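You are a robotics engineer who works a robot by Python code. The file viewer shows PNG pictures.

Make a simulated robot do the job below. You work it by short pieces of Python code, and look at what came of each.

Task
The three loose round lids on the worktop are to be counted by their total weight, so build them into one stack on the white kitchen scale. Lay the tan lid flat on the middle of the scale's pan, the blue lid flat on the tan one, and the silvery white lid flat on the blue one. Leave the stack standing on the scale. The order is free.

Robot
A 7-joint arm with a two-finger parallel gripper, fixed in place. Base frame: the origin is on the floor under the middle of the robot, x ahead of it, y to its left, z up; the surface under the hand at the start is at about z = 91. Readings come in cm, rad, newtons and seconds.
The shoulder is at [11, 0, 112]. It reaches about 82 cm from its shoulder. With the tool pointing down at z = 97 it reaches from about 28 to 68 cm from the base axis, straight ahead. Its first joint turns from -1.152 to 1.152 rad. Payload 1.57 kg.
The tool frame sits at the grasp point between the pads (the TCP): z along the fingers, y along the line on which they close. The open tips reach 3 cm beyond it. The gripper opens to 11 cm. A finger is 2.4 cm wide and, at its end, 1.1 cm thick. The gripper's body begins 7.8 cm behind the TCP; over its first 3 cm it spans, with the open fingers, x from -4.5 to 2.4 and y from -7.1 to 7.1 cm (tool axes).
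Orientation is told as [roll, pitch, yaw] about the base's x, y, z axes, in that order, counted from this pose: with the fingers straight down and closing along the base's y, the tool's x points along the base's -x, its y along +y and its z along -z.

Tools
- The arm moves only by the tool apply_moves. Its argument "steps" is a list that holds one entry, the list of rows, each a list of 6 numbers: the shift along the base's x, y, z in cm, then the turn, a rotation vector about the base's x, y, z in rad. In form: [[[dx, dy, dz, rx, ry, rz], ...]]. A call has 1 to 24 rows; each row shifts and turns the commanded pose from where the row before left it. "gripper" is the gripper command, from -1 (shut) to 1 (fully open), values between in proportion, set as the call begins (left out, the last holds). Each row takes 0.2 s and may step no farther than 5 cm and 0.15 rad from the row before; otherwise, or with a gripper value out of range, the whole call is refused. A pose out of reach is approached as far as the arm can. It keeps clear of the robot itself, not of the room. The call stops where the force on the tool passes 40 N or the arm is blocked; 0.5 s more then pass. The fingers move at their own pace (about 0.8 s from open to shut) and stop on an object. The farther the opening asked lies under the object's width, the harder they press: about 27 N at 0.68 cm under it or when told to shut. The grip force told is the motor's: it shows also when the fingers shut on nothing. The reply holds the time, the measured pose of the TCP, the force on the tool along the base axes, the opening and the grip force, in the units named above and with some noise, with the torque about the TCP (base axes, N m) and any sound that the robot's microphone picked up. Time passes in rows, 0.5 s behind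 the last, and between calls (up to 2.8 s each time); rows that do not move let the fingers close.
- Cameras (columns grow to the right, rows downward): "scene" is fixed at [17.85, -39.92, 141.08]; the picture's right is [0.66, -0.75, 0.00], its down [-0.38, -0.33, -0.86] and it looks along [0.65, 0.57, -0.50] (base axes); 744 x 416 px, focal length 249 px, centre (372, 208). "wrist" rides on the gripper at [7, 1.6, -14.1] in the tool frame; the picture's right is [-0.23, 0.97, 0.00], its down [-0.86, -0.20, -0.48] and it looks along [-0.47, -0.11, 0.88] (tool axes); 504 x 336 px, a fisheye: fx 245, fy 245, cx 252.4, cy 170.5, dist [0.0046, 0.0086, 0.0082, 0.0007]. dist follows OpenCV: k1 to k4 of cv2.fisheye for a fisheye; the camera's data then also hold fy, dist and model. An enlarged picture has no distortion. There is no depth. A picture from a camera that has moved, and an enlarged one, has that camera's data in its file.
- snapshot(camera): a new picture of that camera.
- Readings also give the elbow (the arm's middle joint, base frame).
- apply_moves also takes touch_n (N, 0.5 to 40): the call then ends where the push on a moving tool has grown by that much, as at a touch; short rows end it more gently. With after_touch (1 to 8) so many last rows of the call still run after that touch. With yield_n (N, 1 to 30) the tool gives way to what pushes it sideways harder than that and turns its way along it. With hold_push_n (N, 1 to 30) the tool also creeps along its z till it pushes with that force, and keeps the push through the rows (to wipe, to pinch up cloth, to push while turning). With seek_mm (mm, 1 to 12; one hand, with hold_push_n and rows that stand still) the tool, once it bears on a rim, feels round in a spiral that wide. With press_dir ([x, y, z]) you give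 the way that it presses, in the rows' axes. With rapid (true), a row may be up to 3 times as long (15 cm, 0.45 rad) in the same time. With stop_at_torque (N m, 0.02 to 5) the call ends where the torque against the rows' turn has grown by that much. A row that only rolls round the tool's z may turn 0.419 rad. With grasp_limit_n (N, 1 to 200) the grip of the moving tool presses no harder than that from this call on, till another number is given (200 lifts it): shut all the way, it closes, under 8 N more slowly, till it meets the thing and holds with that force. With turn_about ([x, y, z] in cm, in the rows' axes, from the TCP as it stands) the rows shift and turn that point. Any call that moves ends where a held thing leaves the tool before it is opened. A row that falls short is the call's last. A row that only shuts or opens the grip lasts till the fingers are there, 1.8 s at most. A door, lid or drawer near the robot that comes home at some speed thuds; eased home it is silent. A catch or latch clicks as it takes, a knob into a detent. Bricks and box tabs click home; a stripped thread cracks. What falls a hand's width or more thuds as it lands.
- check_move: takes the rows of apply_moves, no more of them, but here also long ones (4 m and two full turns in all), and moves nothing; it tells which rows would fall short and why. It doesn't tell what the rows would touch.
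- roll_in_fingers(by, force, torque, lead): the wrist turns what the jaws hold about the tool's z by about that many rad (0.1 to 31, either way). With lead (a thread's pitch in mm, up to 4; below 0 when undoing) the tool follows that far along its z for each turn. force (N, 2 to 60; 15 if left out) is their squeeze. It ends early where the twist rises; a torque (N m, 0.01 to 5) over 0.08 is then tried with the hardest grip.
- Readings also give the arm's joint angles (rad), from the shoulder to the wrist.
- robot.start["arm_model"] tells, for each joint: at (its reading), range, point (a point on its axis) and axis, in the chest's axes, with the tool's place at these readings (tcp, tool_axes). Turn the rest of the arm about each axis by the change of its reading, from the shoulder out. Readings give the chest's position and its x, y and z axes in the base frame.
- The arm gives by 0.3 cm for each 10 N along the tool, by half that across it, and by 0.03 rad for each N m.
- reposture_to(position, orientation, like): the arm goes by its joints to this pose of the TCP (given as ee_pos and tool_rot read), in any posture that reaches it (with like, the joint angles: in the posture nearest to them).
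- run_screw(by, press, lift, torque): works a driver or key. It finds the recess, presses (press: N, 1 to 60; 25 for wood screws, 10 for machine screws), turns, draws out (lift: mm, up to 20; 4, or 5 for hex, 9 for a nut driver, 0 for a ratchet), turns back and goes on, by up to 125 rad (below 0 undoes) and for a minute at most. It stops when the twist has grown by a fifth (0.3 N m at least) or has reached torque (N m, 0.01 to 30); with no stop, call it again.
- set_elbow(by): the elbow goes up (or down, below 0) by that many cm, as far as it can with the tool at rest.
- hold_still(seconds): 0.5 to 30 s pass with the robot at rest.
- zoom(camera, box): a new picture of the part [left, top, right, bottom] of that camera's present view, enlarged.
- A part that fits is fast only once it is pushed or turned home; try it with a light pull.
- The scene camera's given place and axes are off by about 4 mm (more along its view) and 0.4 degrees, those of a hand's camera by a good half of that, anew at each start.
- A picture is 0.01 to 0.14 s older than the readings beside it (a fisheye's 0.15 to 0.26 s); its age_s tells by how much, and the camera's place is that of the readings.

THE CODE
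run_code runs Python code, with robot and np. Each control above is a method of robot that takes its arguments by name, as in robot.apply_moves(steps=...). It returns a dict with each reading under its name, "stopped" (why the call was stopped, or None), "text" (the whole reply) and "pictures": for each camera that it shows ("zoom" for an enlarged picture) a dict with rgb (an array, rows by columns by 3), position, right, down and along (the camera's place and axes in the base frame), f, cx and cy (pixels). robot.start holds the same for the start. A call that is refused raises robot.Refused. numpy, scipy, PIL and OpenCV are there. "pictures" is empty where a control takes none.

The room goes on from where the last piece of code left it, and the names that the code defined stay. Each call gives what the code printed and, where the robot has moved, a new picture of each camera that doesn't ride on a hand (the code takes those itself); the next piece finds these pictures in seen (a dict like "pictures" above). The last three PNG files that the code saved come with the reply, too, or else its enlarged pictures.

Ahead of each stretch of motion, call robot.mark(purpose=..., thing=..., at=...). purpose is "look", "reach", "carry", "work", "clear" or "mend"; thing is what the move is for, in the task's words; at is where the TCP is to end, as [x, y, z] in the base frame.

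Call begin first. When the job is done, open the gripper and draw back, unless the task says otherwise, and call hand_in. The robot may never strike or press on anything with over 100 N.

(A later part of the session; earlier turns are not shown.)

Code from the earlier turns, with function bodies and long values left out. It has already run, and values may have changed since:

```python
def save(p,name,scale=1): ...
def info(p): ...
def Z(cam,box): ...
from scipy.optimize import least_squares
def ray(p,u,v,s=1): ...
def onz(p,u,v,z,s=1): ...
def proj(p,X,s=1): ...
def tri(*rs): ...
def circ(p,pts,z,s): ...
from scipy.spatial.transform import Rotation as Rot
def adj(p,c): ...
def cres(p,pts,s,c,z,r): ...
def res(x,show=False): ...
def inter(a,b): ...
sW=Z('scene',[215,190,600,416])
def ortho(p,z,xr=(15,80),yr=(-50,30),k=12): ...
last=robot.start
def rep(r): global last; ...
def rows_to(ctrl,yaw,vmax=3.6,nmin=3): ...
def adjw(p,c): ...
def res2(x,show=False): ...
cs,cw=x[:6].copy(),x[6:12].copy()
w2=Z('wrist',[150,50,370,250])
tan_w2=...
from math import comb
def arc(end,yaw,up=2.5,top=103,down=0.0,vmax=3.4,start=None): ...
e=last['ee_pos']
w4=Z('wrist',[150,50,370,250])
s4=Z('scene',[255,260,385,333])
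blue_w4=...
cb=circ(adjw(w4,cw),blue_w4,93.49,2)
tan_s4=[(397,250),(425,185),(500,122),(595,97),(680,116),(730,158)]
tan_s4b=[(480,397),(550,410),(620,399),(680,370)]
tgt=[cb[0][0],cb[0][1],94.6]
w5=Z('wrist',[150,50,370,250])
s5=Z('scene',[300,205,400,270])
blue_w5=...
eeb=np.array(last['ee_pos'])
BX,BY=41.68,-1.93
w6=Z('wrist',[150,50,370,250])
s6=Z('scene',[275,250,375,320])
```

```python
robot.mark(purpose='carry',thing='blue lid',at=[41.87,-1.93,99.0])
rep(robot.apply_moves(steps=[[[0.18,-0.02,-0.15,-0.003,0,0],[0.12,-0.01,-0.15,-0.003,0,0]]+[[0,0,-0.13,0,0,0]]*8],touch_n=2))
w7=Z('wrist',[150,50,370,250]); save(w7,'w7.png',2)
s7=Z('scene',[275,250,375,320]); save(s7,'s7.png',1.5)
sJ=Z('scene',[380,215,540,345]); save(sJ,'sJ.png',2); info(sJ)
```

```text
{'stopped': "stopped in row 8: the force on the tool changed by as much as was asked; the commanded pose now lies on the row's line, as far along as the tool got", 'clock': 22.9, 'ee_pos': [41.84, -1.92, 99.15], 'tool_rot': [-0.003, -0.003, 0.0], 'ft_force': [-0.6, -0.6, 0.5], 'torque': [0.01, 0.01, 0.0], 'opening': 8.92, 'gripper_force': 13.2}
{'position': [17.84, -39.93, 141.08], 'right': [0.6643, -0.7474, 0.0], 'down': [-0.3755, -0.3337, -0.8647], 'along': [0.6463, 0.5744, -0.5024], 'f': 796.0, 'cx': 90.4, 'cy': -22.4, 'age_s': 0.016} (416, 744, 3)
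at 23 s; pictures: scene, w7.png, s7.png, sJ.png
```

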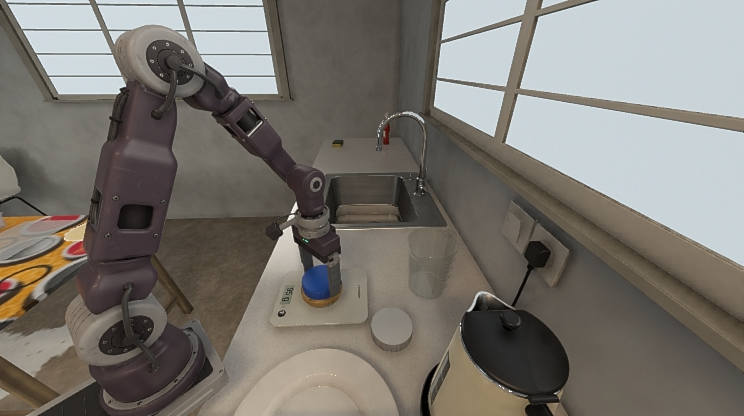

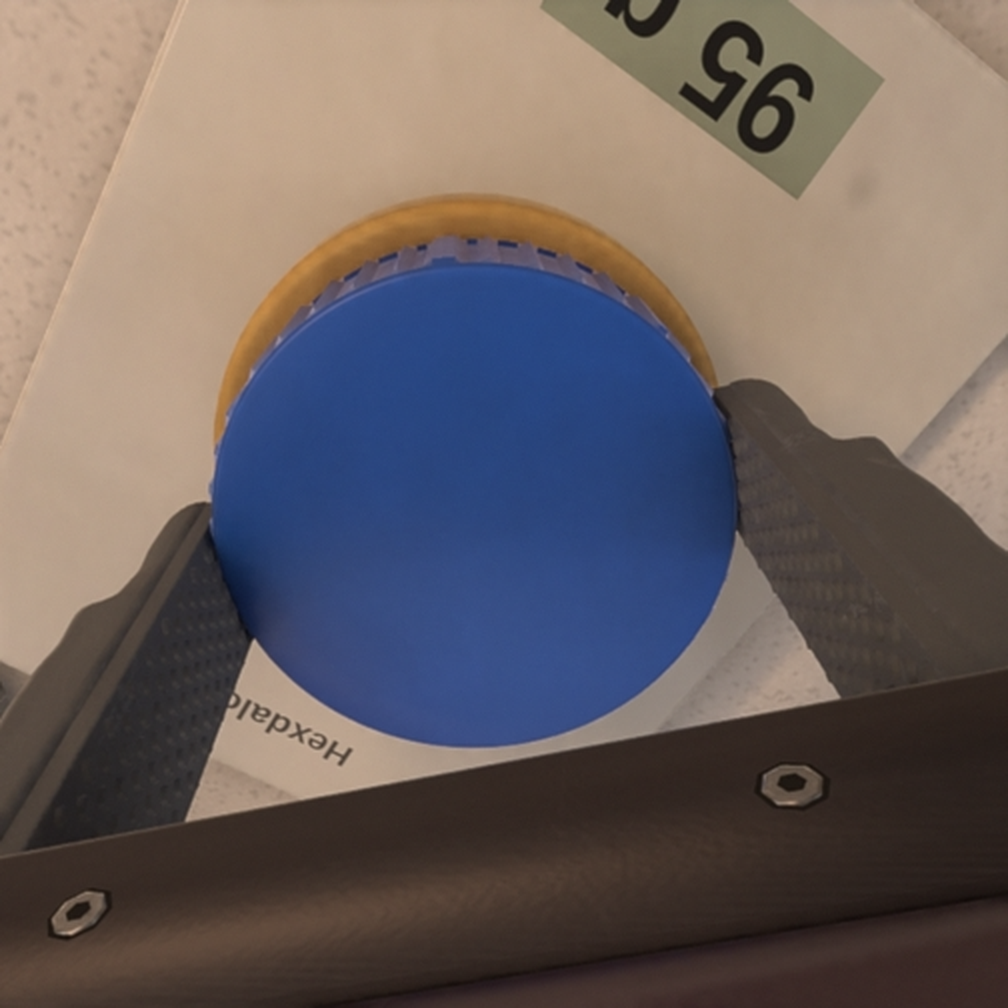

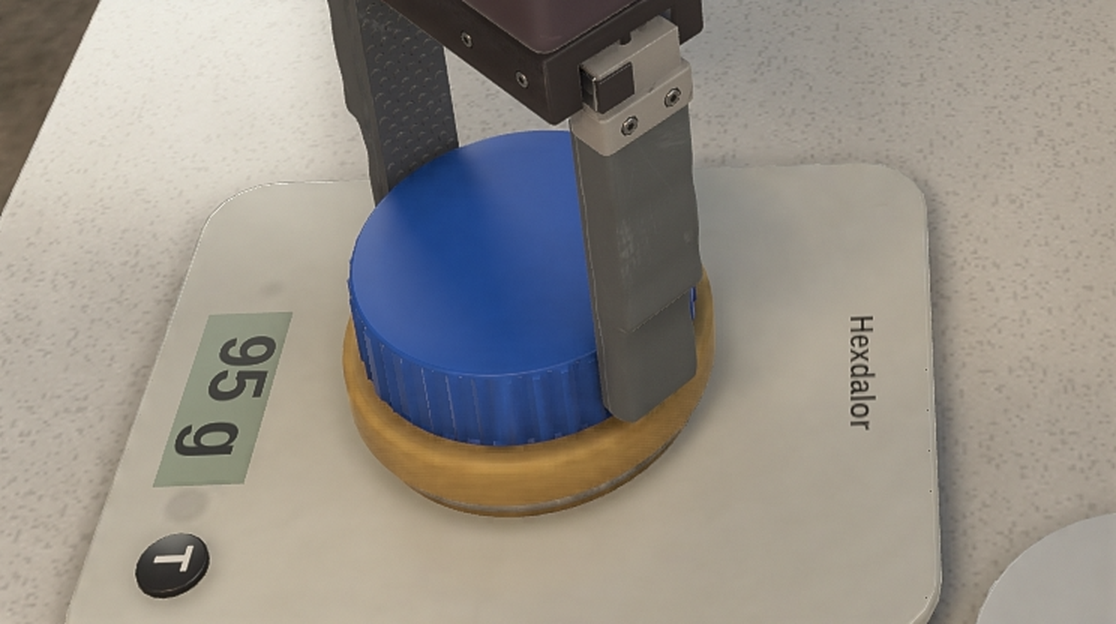

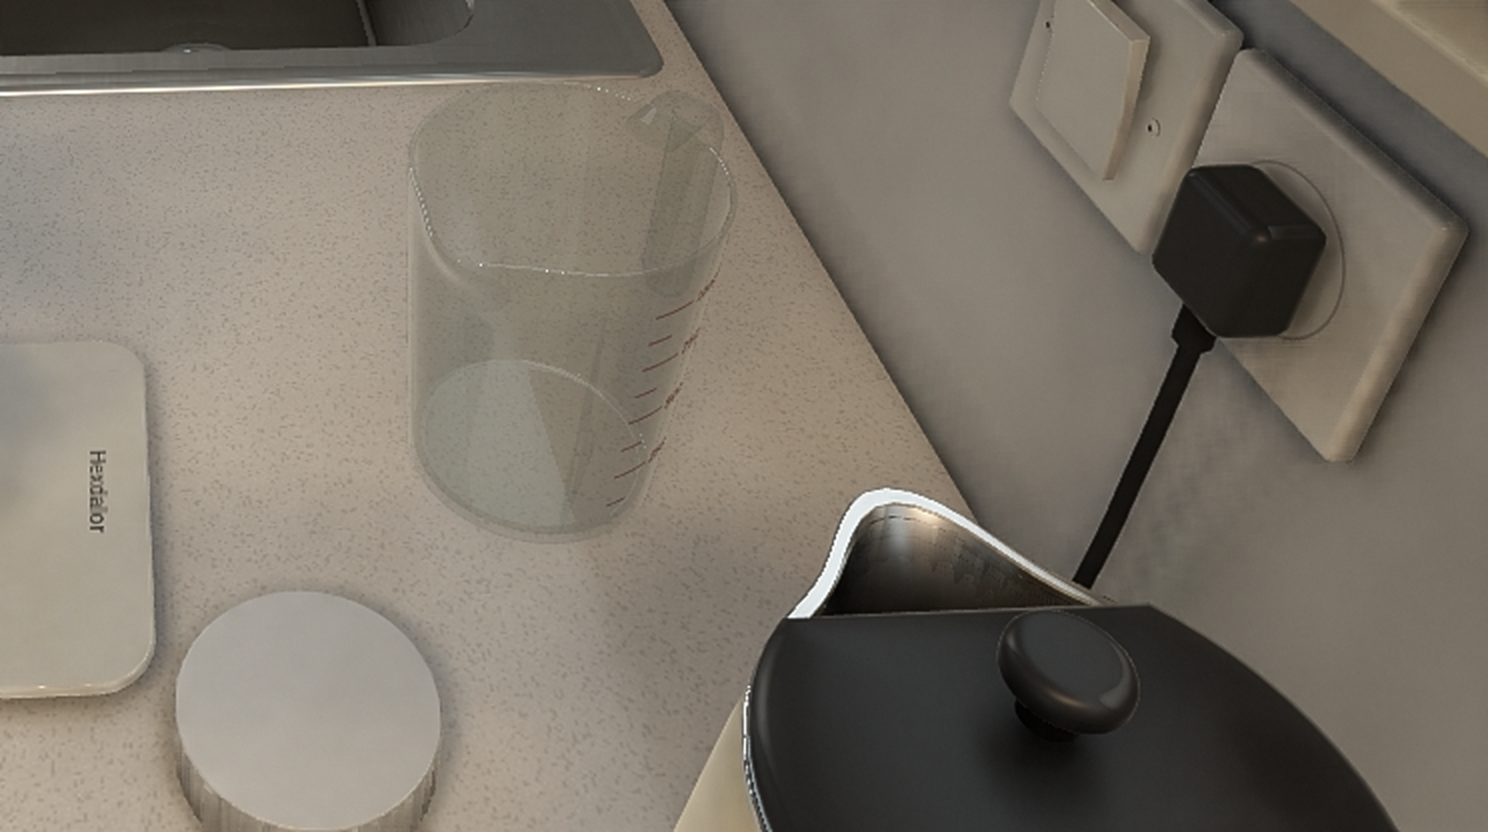

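```python
ee_blue_place=np.array(last['ee_pos'])
SJ=adj(sJ,cs)
print('jug base',circ(SJ,[(415,455),(450,505),(510,535),(560,542),(610,528),(640,495)],91.05,2))
for z in(104,105,106,107,108): print(z,circ(SJ,[(410,160),(450,100),(540,81),(640,101),(735,195),(710,250),(630,273)],z,2),onz(SJ,450,260,z,2))
SW=adj(sW,cs)
for z in(108,110,112,114): print('kettle',z,circ(SW,[(706,375),(735,470),(810,540),(1000,480),(950,390)],z,1.5),'knob',onz(SW,843,372,z+1,1.5),'spout',onz(SW,760,283,z,1.5))
for yaw in(-0.5,-0.65,-0.785,-1.0,-1.2,-1.57):
    Rm=Rot.from_euler('z',yaw).as_matrix()[:2,:2]; c=np.array([45.75,-20.45])
    body=np.array([c+Rm@[a,b] for a in np.linspace(-2.4,4.5,8) for b in np.linspace(-7.1,7.1,15)])
    print(yaw,'spout',np.linalg.norm(body-[55.3,-18.7],axis=1).min().round(1),'kettle axis',np.linalg.norm(body-[42.8,-39.5],axis=1).min().round(1))
```

```text
jug base (array([ 62.6 , -19.03,   4.77]), np.float64(0.04))
104 (array([ 64.46, -18.12,   6.13]), np.float64(0.1)) [ 56.916 -17.629 104.   ]
105 (array([ 63.22, -18.7 ,   5.97]), np.float64(0.1)) [ 55.874 -18.221 105.   ]
106 (array([ 61.98, -19.28,   5.81]), np.float64(0.1)) [ 54.832 -18.814 106.   ]
107 (array([ 60.74, -19.86,   5.65]), np.float64(0.1)) [ 53.79  -19.406 107.   ]
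108 (array([ 59.5 , -20.44,   5.48]), np.float64(0.09)) [ 52.748 -19.999 108.   ]
kettle 108 (array([ 46.24, -40.47,   6.74]), np.float64(0.05)) knob [ 48.323 -39.603 109.   ] spout [ 52.353 -33.847 108.   ]
kettle 110 (array([ 44.55, -40.44,   6.34]), np.float64(0.04)) knob [ 46.446 -39.627 111.   ] spout [ 50.293 -34.212 110.   ]
kettle 112 (array([ 42.85, -40.41,   5.94]), np.float64(0.04)) knob [ 44.569 -39.652 113.   ] spout [ 48.233 -34.576 112.   ]
kettle 114 (array([ 41.15, -40.39,   5.54]), np.float64(0.04)) knob [ 42.693 -39.676 115.   ] spout [ 46.173 -34.941 114.   ]
-0.5 spout 3.0 kettle axis 11.2
-0.65 spout 2.0 kettle axis 10.9
-0.785 spout 1.4 kettle axis 10.9
-1.0 spout 1.9 kettle axis 11.4
-1.2 spout 2.5 kettle axis 12.5
-1.57 spout 2.5 kettle axis 14.5
at 23 s; pictures: none, as the robot has not moved
```

```python
e=last['ee_pos']
print(robot.check_move(steps=[arc([45.75,-20.45,99.3],-0.5,up=3,top=106)])['text'])
robot.mark(purpose='clear',thing='blue lid',at=list(e))
rep(robot.apply_moves(steps=[[[0]*6]],gripper=1))
robot.mark(purpose='reach',thing='silvery white lid',at=[45.75,-20.45,94.7])
rep(robot.apply_moves(steps=[arc([45.75,-20.45,99.3],-0.5,up=3,top=106)]))
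w8=Z('wrist',[150,50,370,250]); save(w8,'w8.png',2)
s8=Z('scene',[275,250,375,320]); save(s8,'s8.png',1.5)
s8b=Z('scene',[300,215,540,365]); save(s8b,'s8b.png',1.5)
```

```text
every row is in reach
{'stopped': None, 'clock': 23.6, 'ee_pos': [41.84, -1.92, 99.15], 'tool_rot': [-0.003, -0.003, 0.0], 'ft_force': [0.2, 0.1, -0.8], 'torque': [-0.05, 0.02, 0.01], 'opening': 10.98, 'gripper_force': 0.0}
mean force: [0.02, 0.01, 0.09]
{'stopped': None, 'clock': 26.4, 'ee_pos': [46.02, -20.52, 99.35], 'tool_rot': [0.005, 0.004, -0.501], 'ft_force': [0.8, 0.1, -0.3], 'torque': [0.01, 0.0, 0.0], 'opening': 10.98, 'gripper_force': 0.1}
at 26 s; pictures: scene, w8.png, s8.png, s8b.png
```

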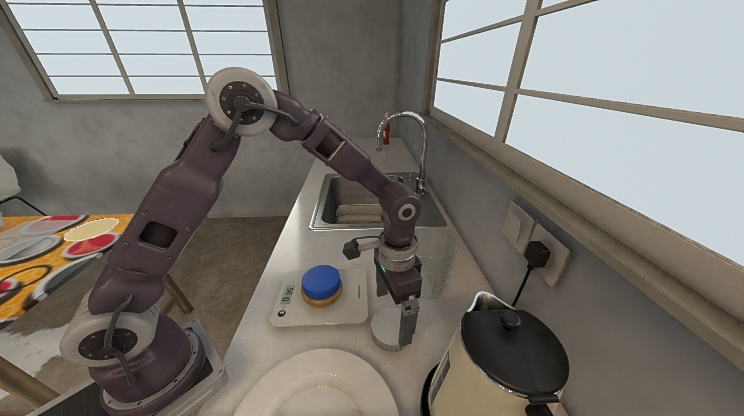

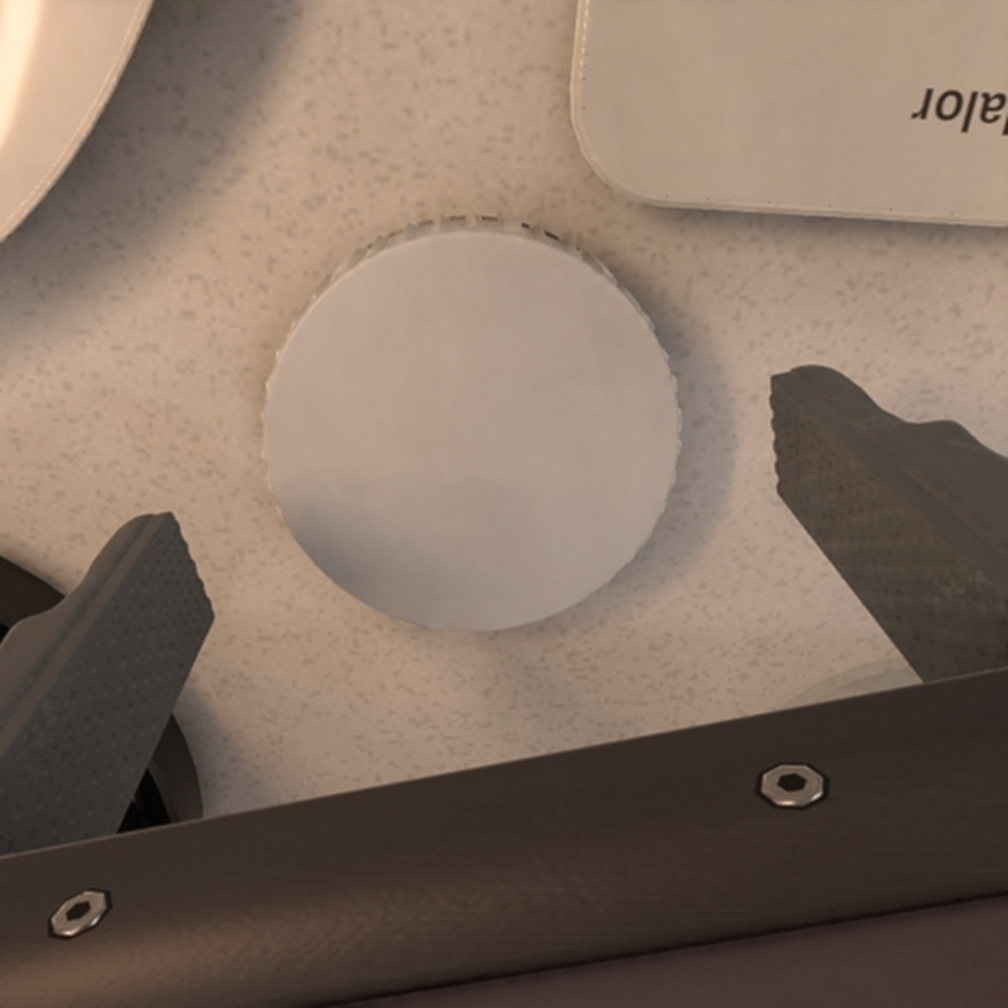

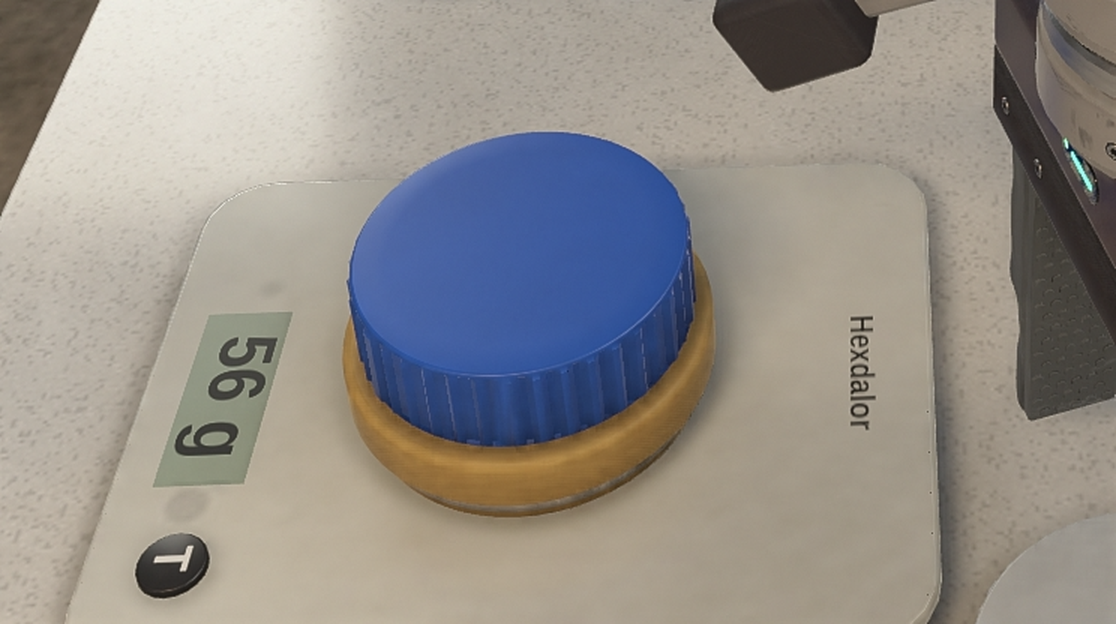

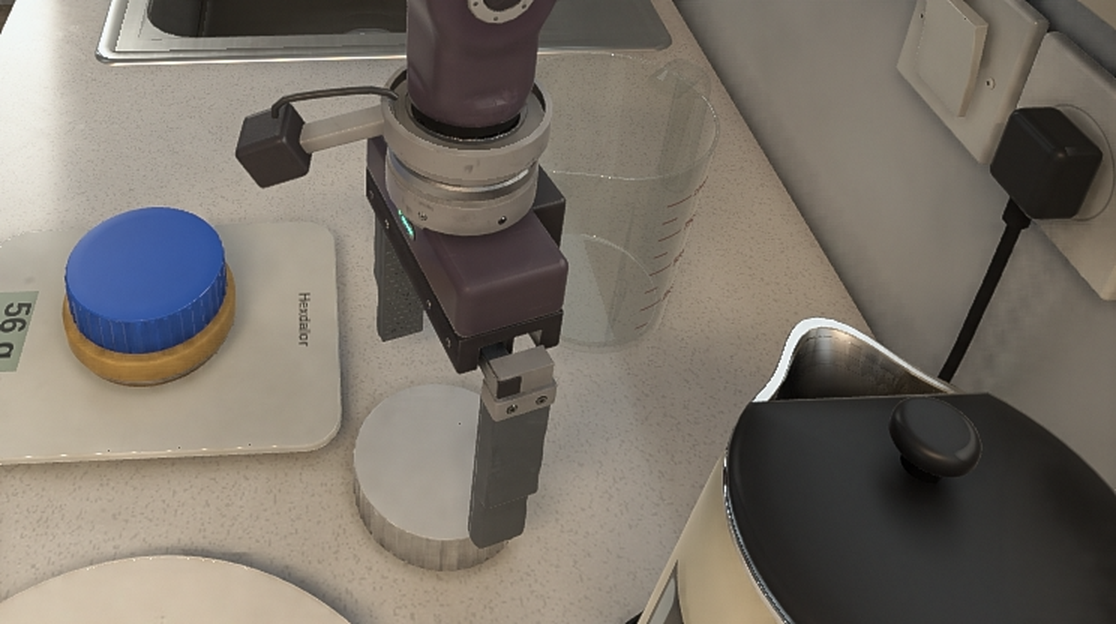

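```python
wh_w8=[(265,435),(288,345),(355,269),(465,232),(565,251),(640,312),(679,425),(658,517),(595,592),(480,632),(375,609),(298,540)]
cwh=circ(adjw(w8,cw),wh_w8,93.6,2); print('white',cwh)
tgt=[float(cwh[0][0]),float(cwh[0][1]),94.65]
assert np.hypot(tgt[0]-45.9,tgt[1]+20.45)<0.5
robot.mark(purpose='reach',thing='silvery white lid',at=tgt)
rep(robot.apply_moves(steps=[rows_to([tgt],-0.5,vmax=1.5)]))
if last['stopped'] is None and abs(last['ee_pos'][2]-tgt[2])<0.35:
    rep(robot.apply_moves(steps=[[[0]*6]],gripper=-1,grasp_limit_n=15))
w9=Z('wrist',[150,50,370,250]); save(w9,'w9.png',2)
s9=Z('scene',[300,215,540,365]); save(s9,'s9.png',1.5)
```

```text
white (array([ 45.82, -20.46,   4.41]), np.float64(0.03))
{'stopped': None, 'clock': 27.7, 'ee_pos': [45.72, -20.25, 94.53], 'tool_rot': [-0.007, -0.002, -0.498], 'ft_force': [-0.1, -0.2, 0.3], 'torque': [0.03, -0.01, -0.04], 'opening': 10.98, 'gripper_force': 0.1}
{'stopped': None, 'clock': 29.4, 'ee_pos': [45.73, -20.41, 94.7], 'tool_rot': [-0.007, -0.002, -0.498], 'ft_force': [-0.1, 0.0, 0.5], 'torque': [0.02, 0.05, 0.02], 'opening': 8.95, 'gripper_force': 15.8}
mean force: [0.04, -0.09, 0.03]
at 29 s; pictures: scene, w9.png, s9.png
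```

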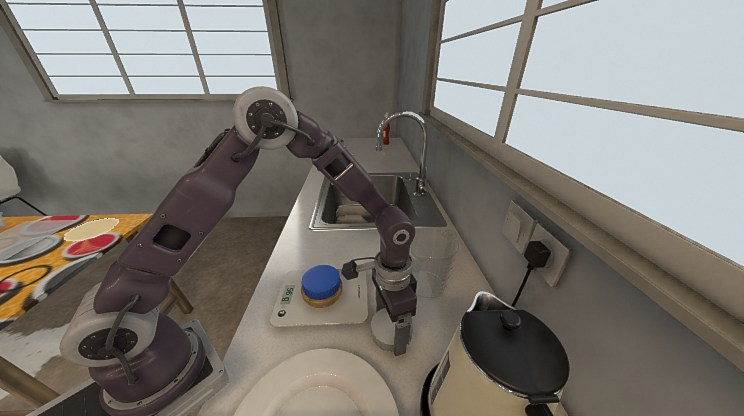

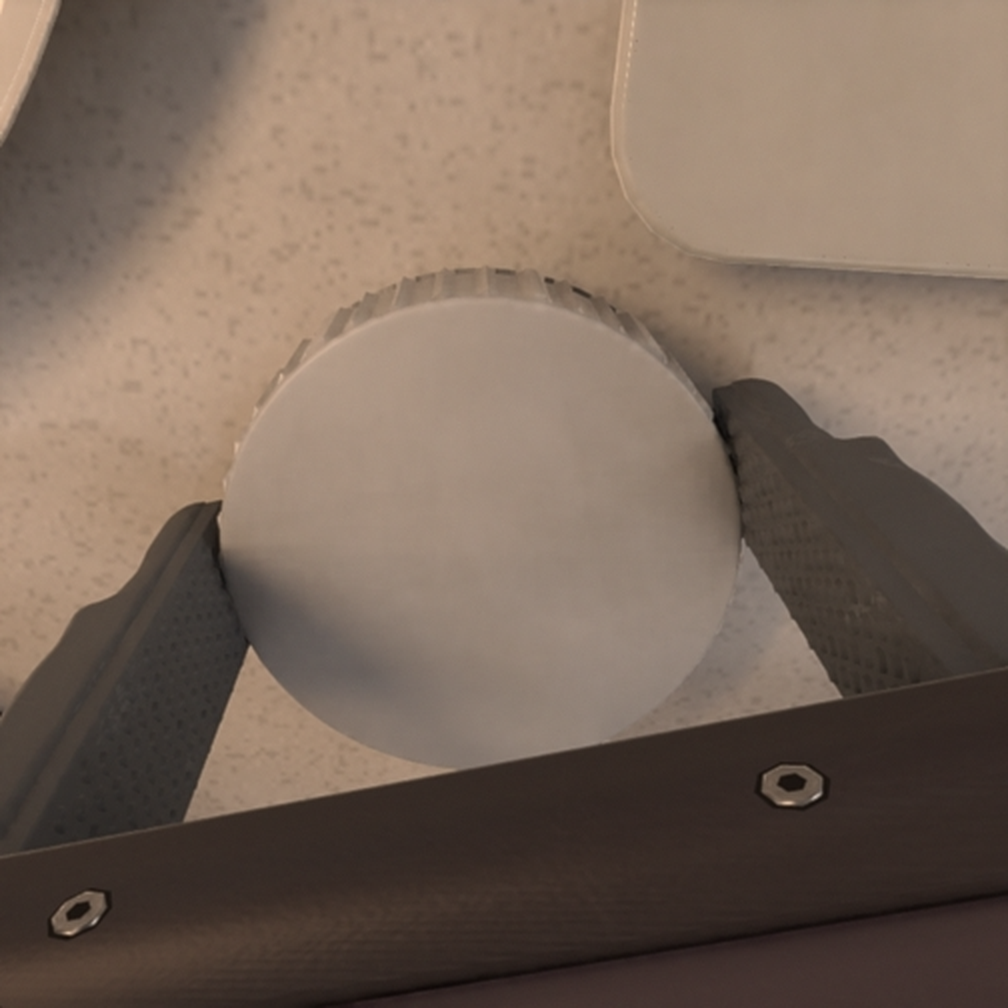

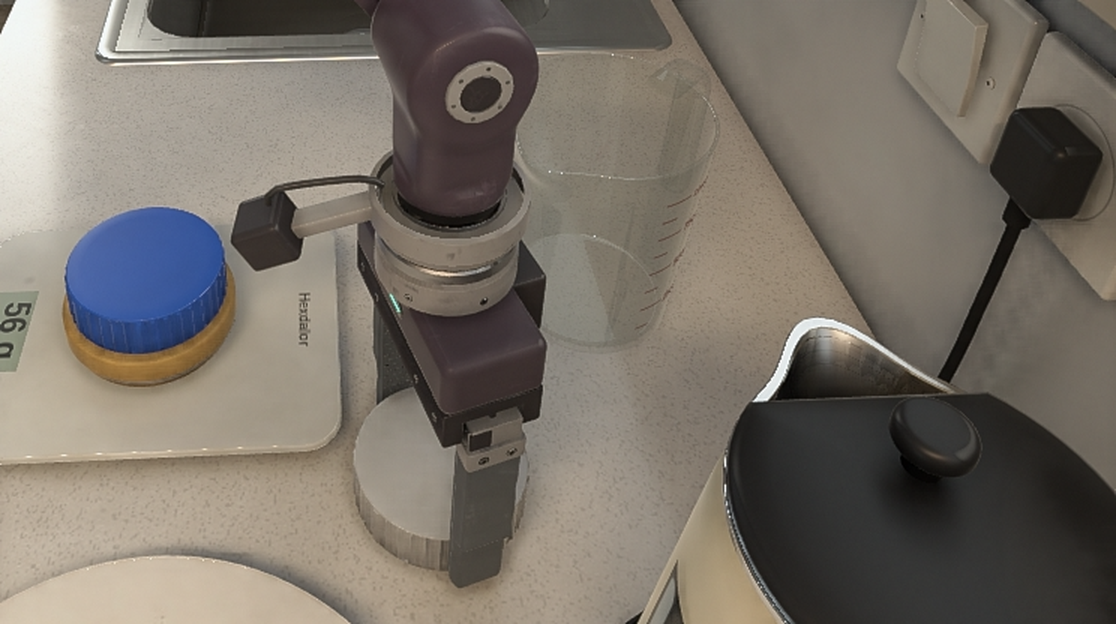

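```python
wh_w9=[(221,540),(245,440),(310,357),(395,310),(485,298),(585,319),(668,371),(722,445),(741,530),(718,625),(650,713),(450,768),(370,749),(290,697),(245,635)]
eew=np.array(last['ee_pos'])
for z in(93.3,93.5,93.7): print(z,circ(adjw(w9,cw),wh_w9,z,2)[0]-[eew[0],eew[1],0])
off=circ(adjw(w9,cw),wh_w9,93.5,2)[0][:2]-eew[:2]
bc=circ(adjw(w7,cw),blue_w5,93.5+ee_blue_place[2]-eeb[2],2)[0][:2]
WX,WY=(bc-off).tolist(); print(bc,off,WX,WY)
assert np.hypot(WX-41.5,WY+1.8)<0.6
robot.mark(purpose='carry',thing='silvery white lid',at=[WX,WY,101.5])
rep(robot.apply_moves(steps=[arc([WX,WY,102.6],-0.5,up=5,top=106.5,vmax=3.2)]))
w10=Z('wrist',[150,50,370,250]); save(w10,'w10.png',2)
s10=Z('scene',[275,245,375,315]); save(s10,'s10.png',1.5)
```

```text
93.3 [ 0.44 -0.06  4.56]
93.5 [0.36 0.   4.5 ]
93.7 [0.29 0.06 4.44]
[42.02 -1.98] [0.36 0.  ] 41.66 -1.98
{'stopped': None, 'clock': 32.4, 'ee_pos': [41.68, -1.76, 102.46], 'tool_rot': [-0.002, 0.0, -0.501], 'ft_force': [-0.6, 0.8, -0.3], 'torque': [-0.01, -0.03, 0.03], 'opening': 8.95, 'gripper_force': 16.1}
at 32 s; pictures: scene, w10.png, s10.png
```

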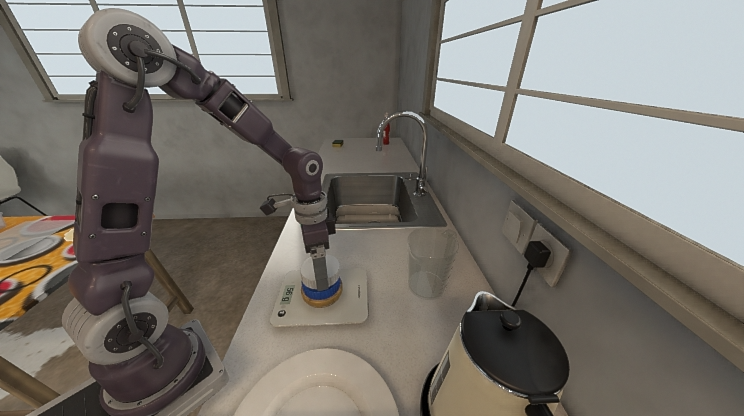

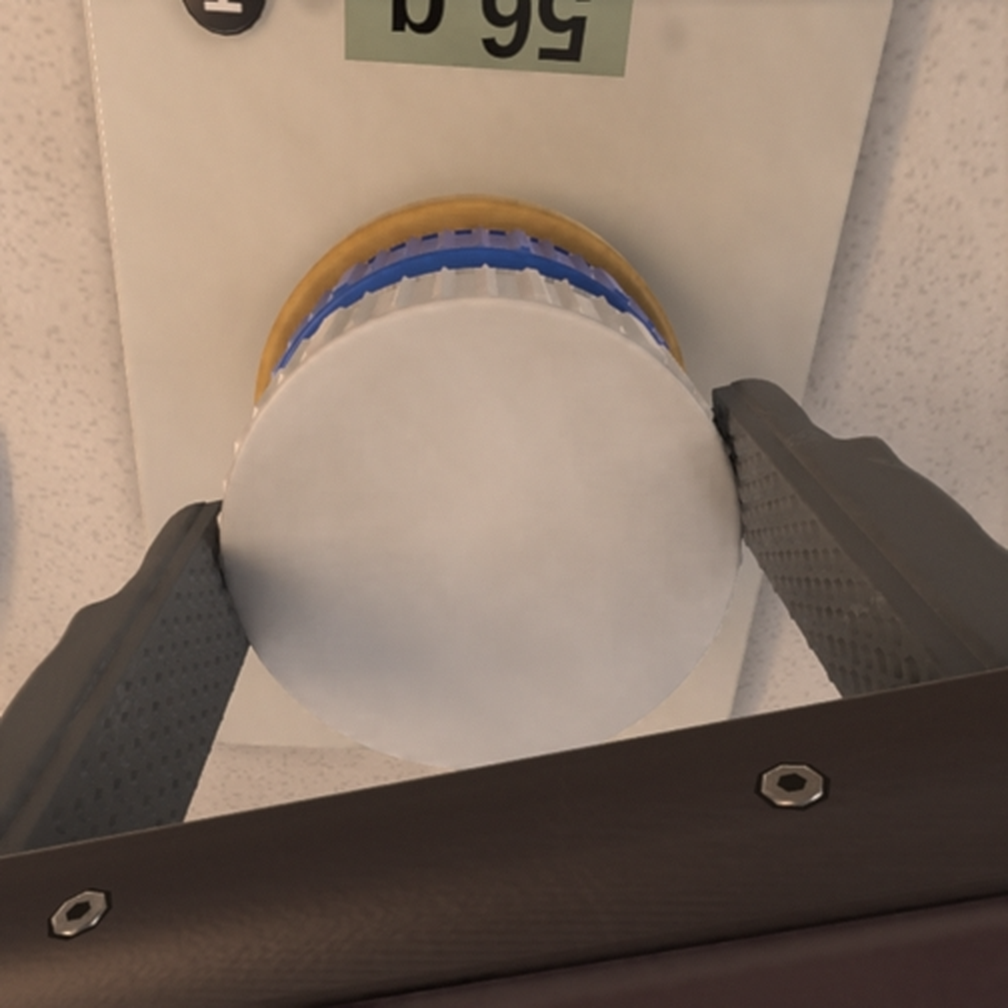

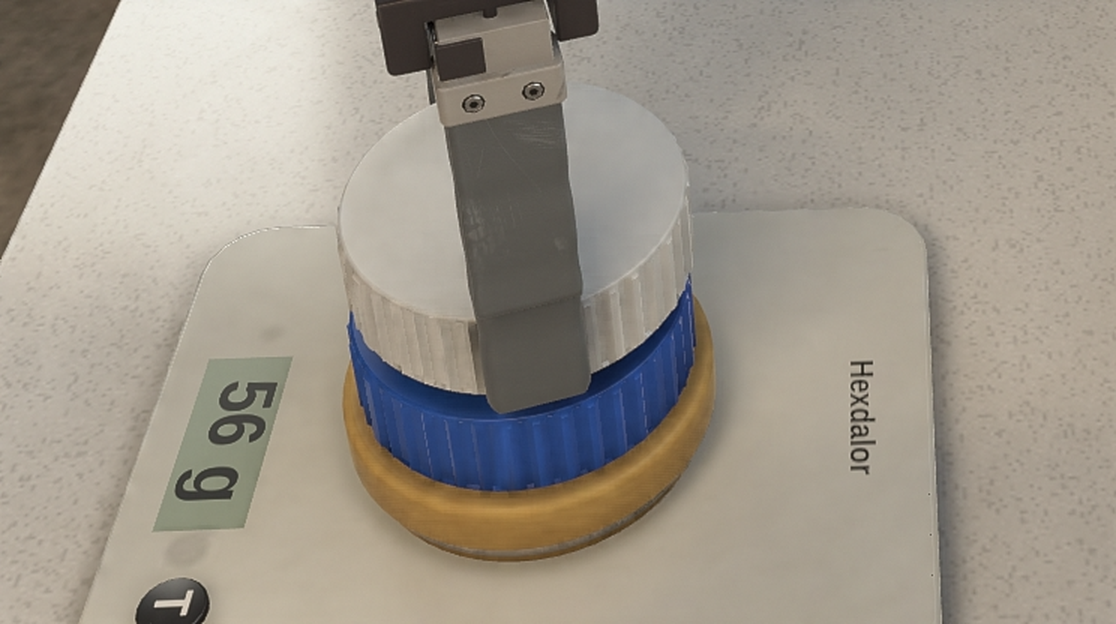

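```python
def circr(p,pts,z,s,r0):
    P=np.array([onz(p,u,v,z,s)[:2] for u,v in pts])
    r=least_squares(lambda c:np.linalg.norm(P-c,axis=1)-r0,[41.8,-1.9]); return r.x.round(2),np.abs(r.fun).max().round(2)
e=np.array(last['ee_pos'])
for p,ee_ in[(w5,eeb),(w7,ee_blue_place),(w9,eew),(w10,e)]: print(np.array(p['position'])-ee_,np.array(p['along']))
zb=93.55+ee_blue_place[2]-eeb[2]; zw=93.55+e[2]-eew[2]; print(zb,zw)
print('wrist white',circ(adjw(w10,cw),wh_w9,zw,2))
print('wrist blue',circr(adjw(w10,cw),[(290,345),(330,296),(400,259),(475,246),(550,258),(620,293),(660,338)],zb,2,4.45))
print('wrist tan',circr(adjw(w10,cw),[(257,395),(280,312),(340,243),(465,199),(560,218),(640,280),(682,360)],95.3,2,4.97))
blue_s8=[(351,268),(378,205),(450,152),(545,131),(630,152),(678,195),(689,235),(660,305),(590,357),(490,376),(410,360),(362,315)]
wh_s10=[(339,215),(362,160),(420,113),(590,88),(650,114),(686,165),(680,215),(640,268),(595,297),(450,319),(390,301),(350,262)]
print('scene blue',circ(adj(s8,cs),blue_s8,zb,1.5)); print('scene white',circ(adj(s10,cs),wh_s10,zw,1.5))
```

```text
[-7.04  1.72 13.92] [ 0.465 -0.113 -0.878]
[-6.9   1.55 13.95] [ 0.47  -0.109 -0.876]
[-5.38  5.13 13.98] [ 0.353 -0.325 -0.877]
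[-5.36  4.69 14.06] [ 0.356 -0.319 -0.878]
97.88999999999999 101.30999999999999
wrist white (array([42.12, -2.09,  4.5 ]), np.float64(0.03))
wrist blue (array([41.82, -1.87]), np.float64(0.04))
wrist tan (array([41.79, -1.93]), np.float64(0.07))
scene blue (array([41.66, -1.95,  4.44]), np.float64(0.09))
scene white (array([41.8 , -2.06,  4.45]), np.float64(0.04))
at 32 s; pictures: none, as the robot has not moved
```

```python
robot.mark(purpose='carry',thing='silvery white lid',at=[41.52,-1.72,101.5])
rep(robot.apply_moves(steps=[[[-0.08,0.12,-0.25,-0.002,0,0],[-0.07,0.1,-0.2,-0.002,0,0]]+[[0,0,-0.13,0,0,0]]*9],touch_n=2))
w11=Z('wrist',[150,50,370,250]); save(w11,'w11.png',2)
s11=Z('scene',[275,245,375,315]); save(s11,'s11.png',1.5)
```

```text
{'stopped': "stopped in row 8: the force on the tool changed by as much as was asked; the commanded pose now lies on the row's line, as far along as the tool got", 'clock': 34.4, 'ee_pos': [41.56, -1.77, 101.47], 'tool_rot': [-0.002, 0.0, -0.499], 'ft_force': [0.6, 0.3, 1.0], 'torque': [-0.02, 0.02, 0.02], 'opening': 8.95, 'gripper_force': 16.1}
at 34 s; pictures: scene, w11.png, s11.png
```

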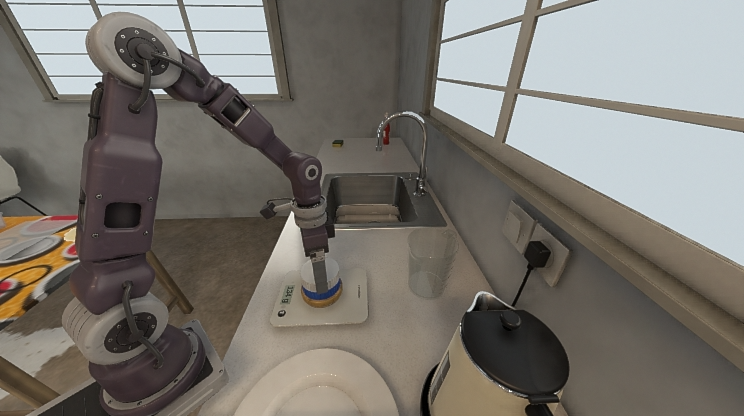

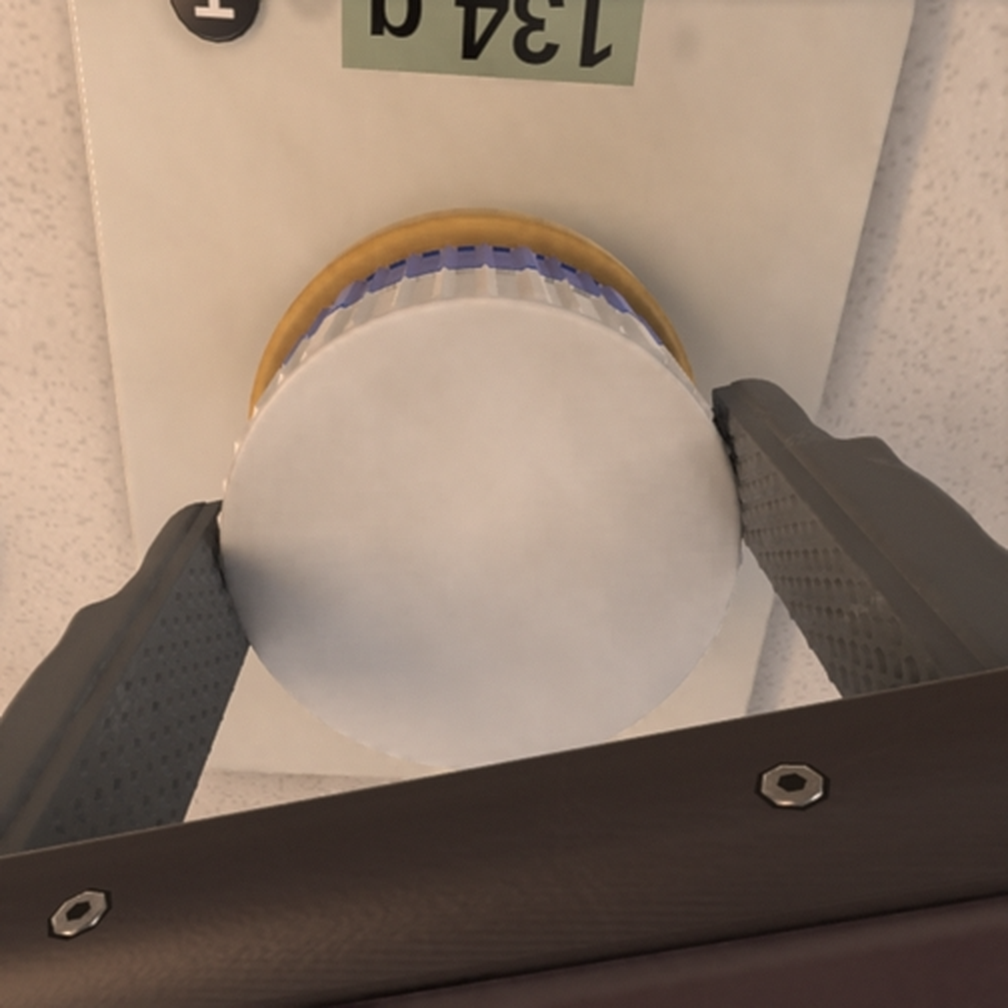

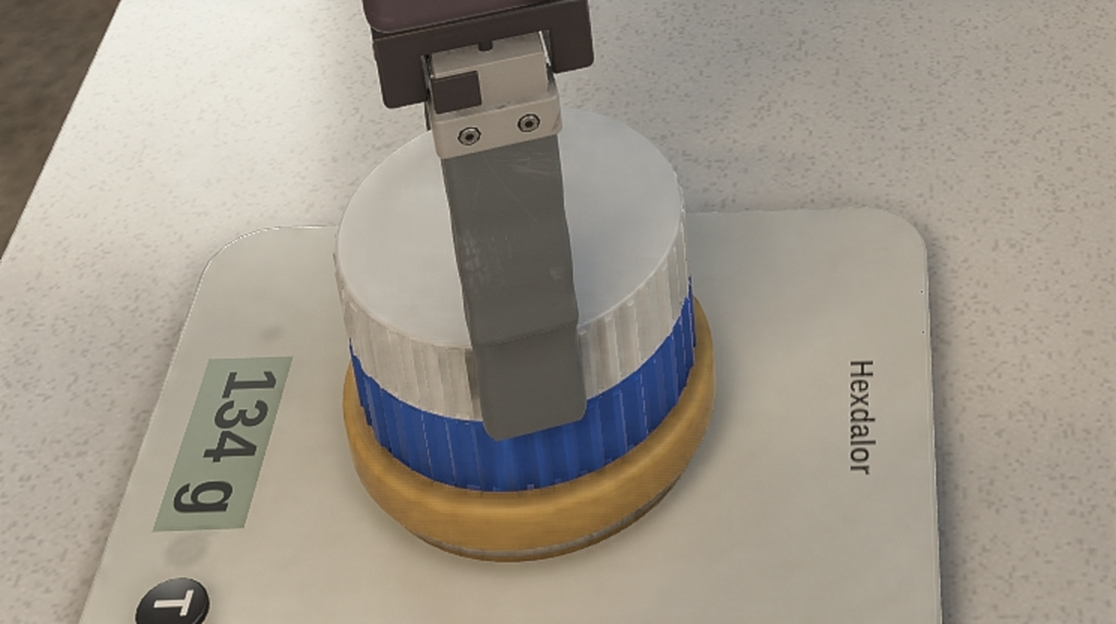

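```python
e=last['ee_pos']; tgt=[e[0],e[1],118]
robot.mark(purpose='clear',thing='silvery white lid',at=tgt)
rep(robot.apply_moves(steps=[[[0]*6]],gripper=1))
rep(robot.apply_moves(steps=[rows_to([tgt],-0.5,vmax=3.2)]))
w12=Z('wrist',[130,10,370,230]); save(w12,'w12.png',2)
s12=Z('scene',[265,245,385,330]); save(s12,'s12.png',1.5)
```

```text
{'stopped': None, 'clock': 35.2, 'ee_pos': [41.56, -1.77, 101.47], 'tool_rot': [-0.002, 0.0, -0.499], 'ft_force': [0.5, -0.1, -1.3], 'torque': [0.0, 0.0, -0.03], 'opening': 11.02, 'gripper_force': 0.1}
mean force: [0.11, 0.0, 0.08]
{'stopped': None, 'clock': 37.2, 'ee_pos': [41.44, -1.66, 118.12], 'tool_rot': [-0.002, -0.001, -0.499], 'ft_force': [0.0, 0.2, -0.4], 'torque': [-0.01, 0.01, -0.03], 'opening': 11.02, 'gripper_force': 0.1}
at 37 s; pictures: scene, w12.png, s12.png
```

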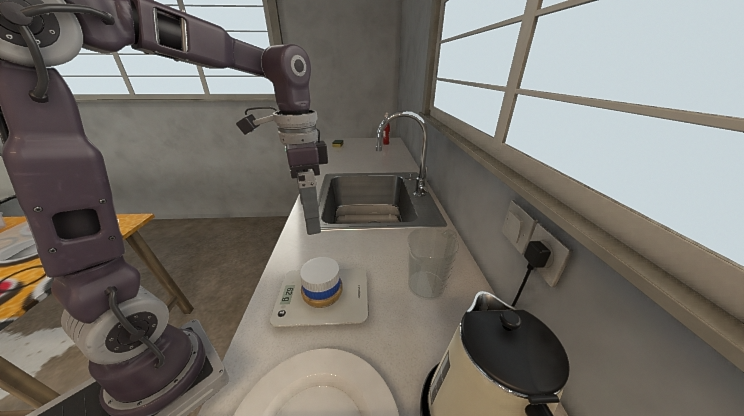

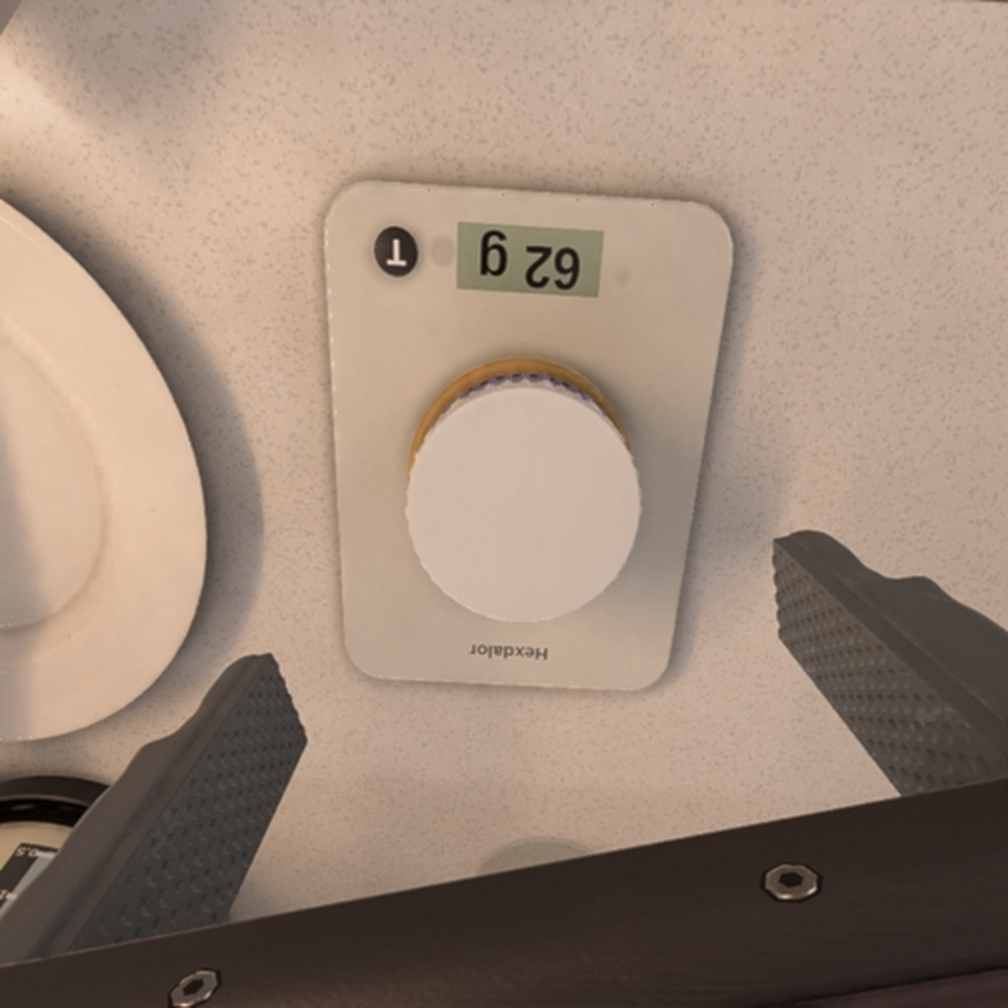

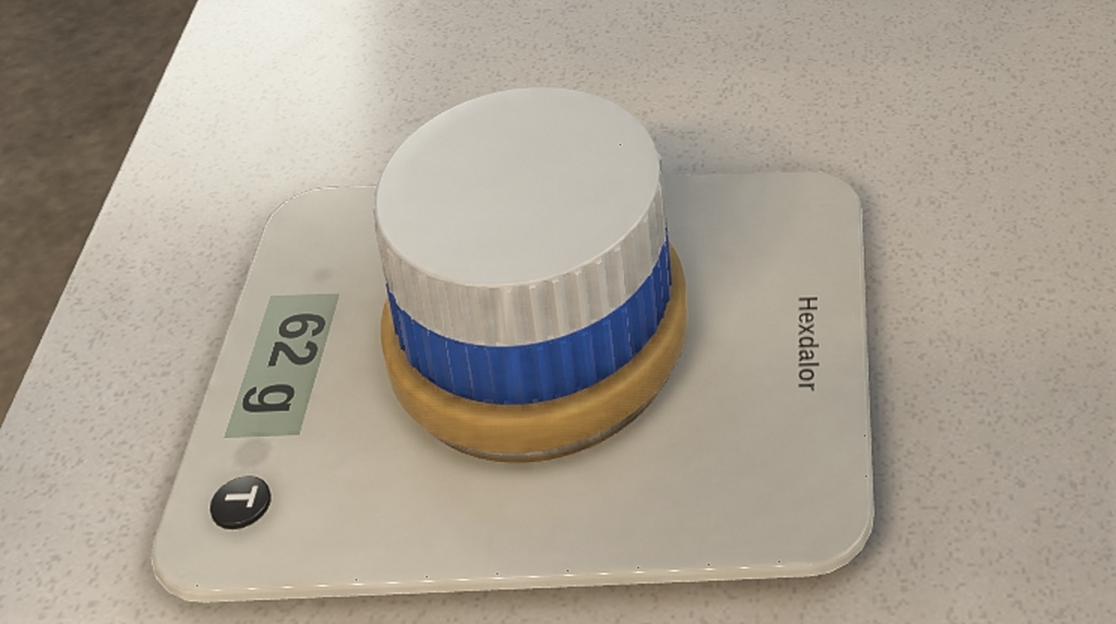

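Request:
hand_in()

```text
Handed in.
```

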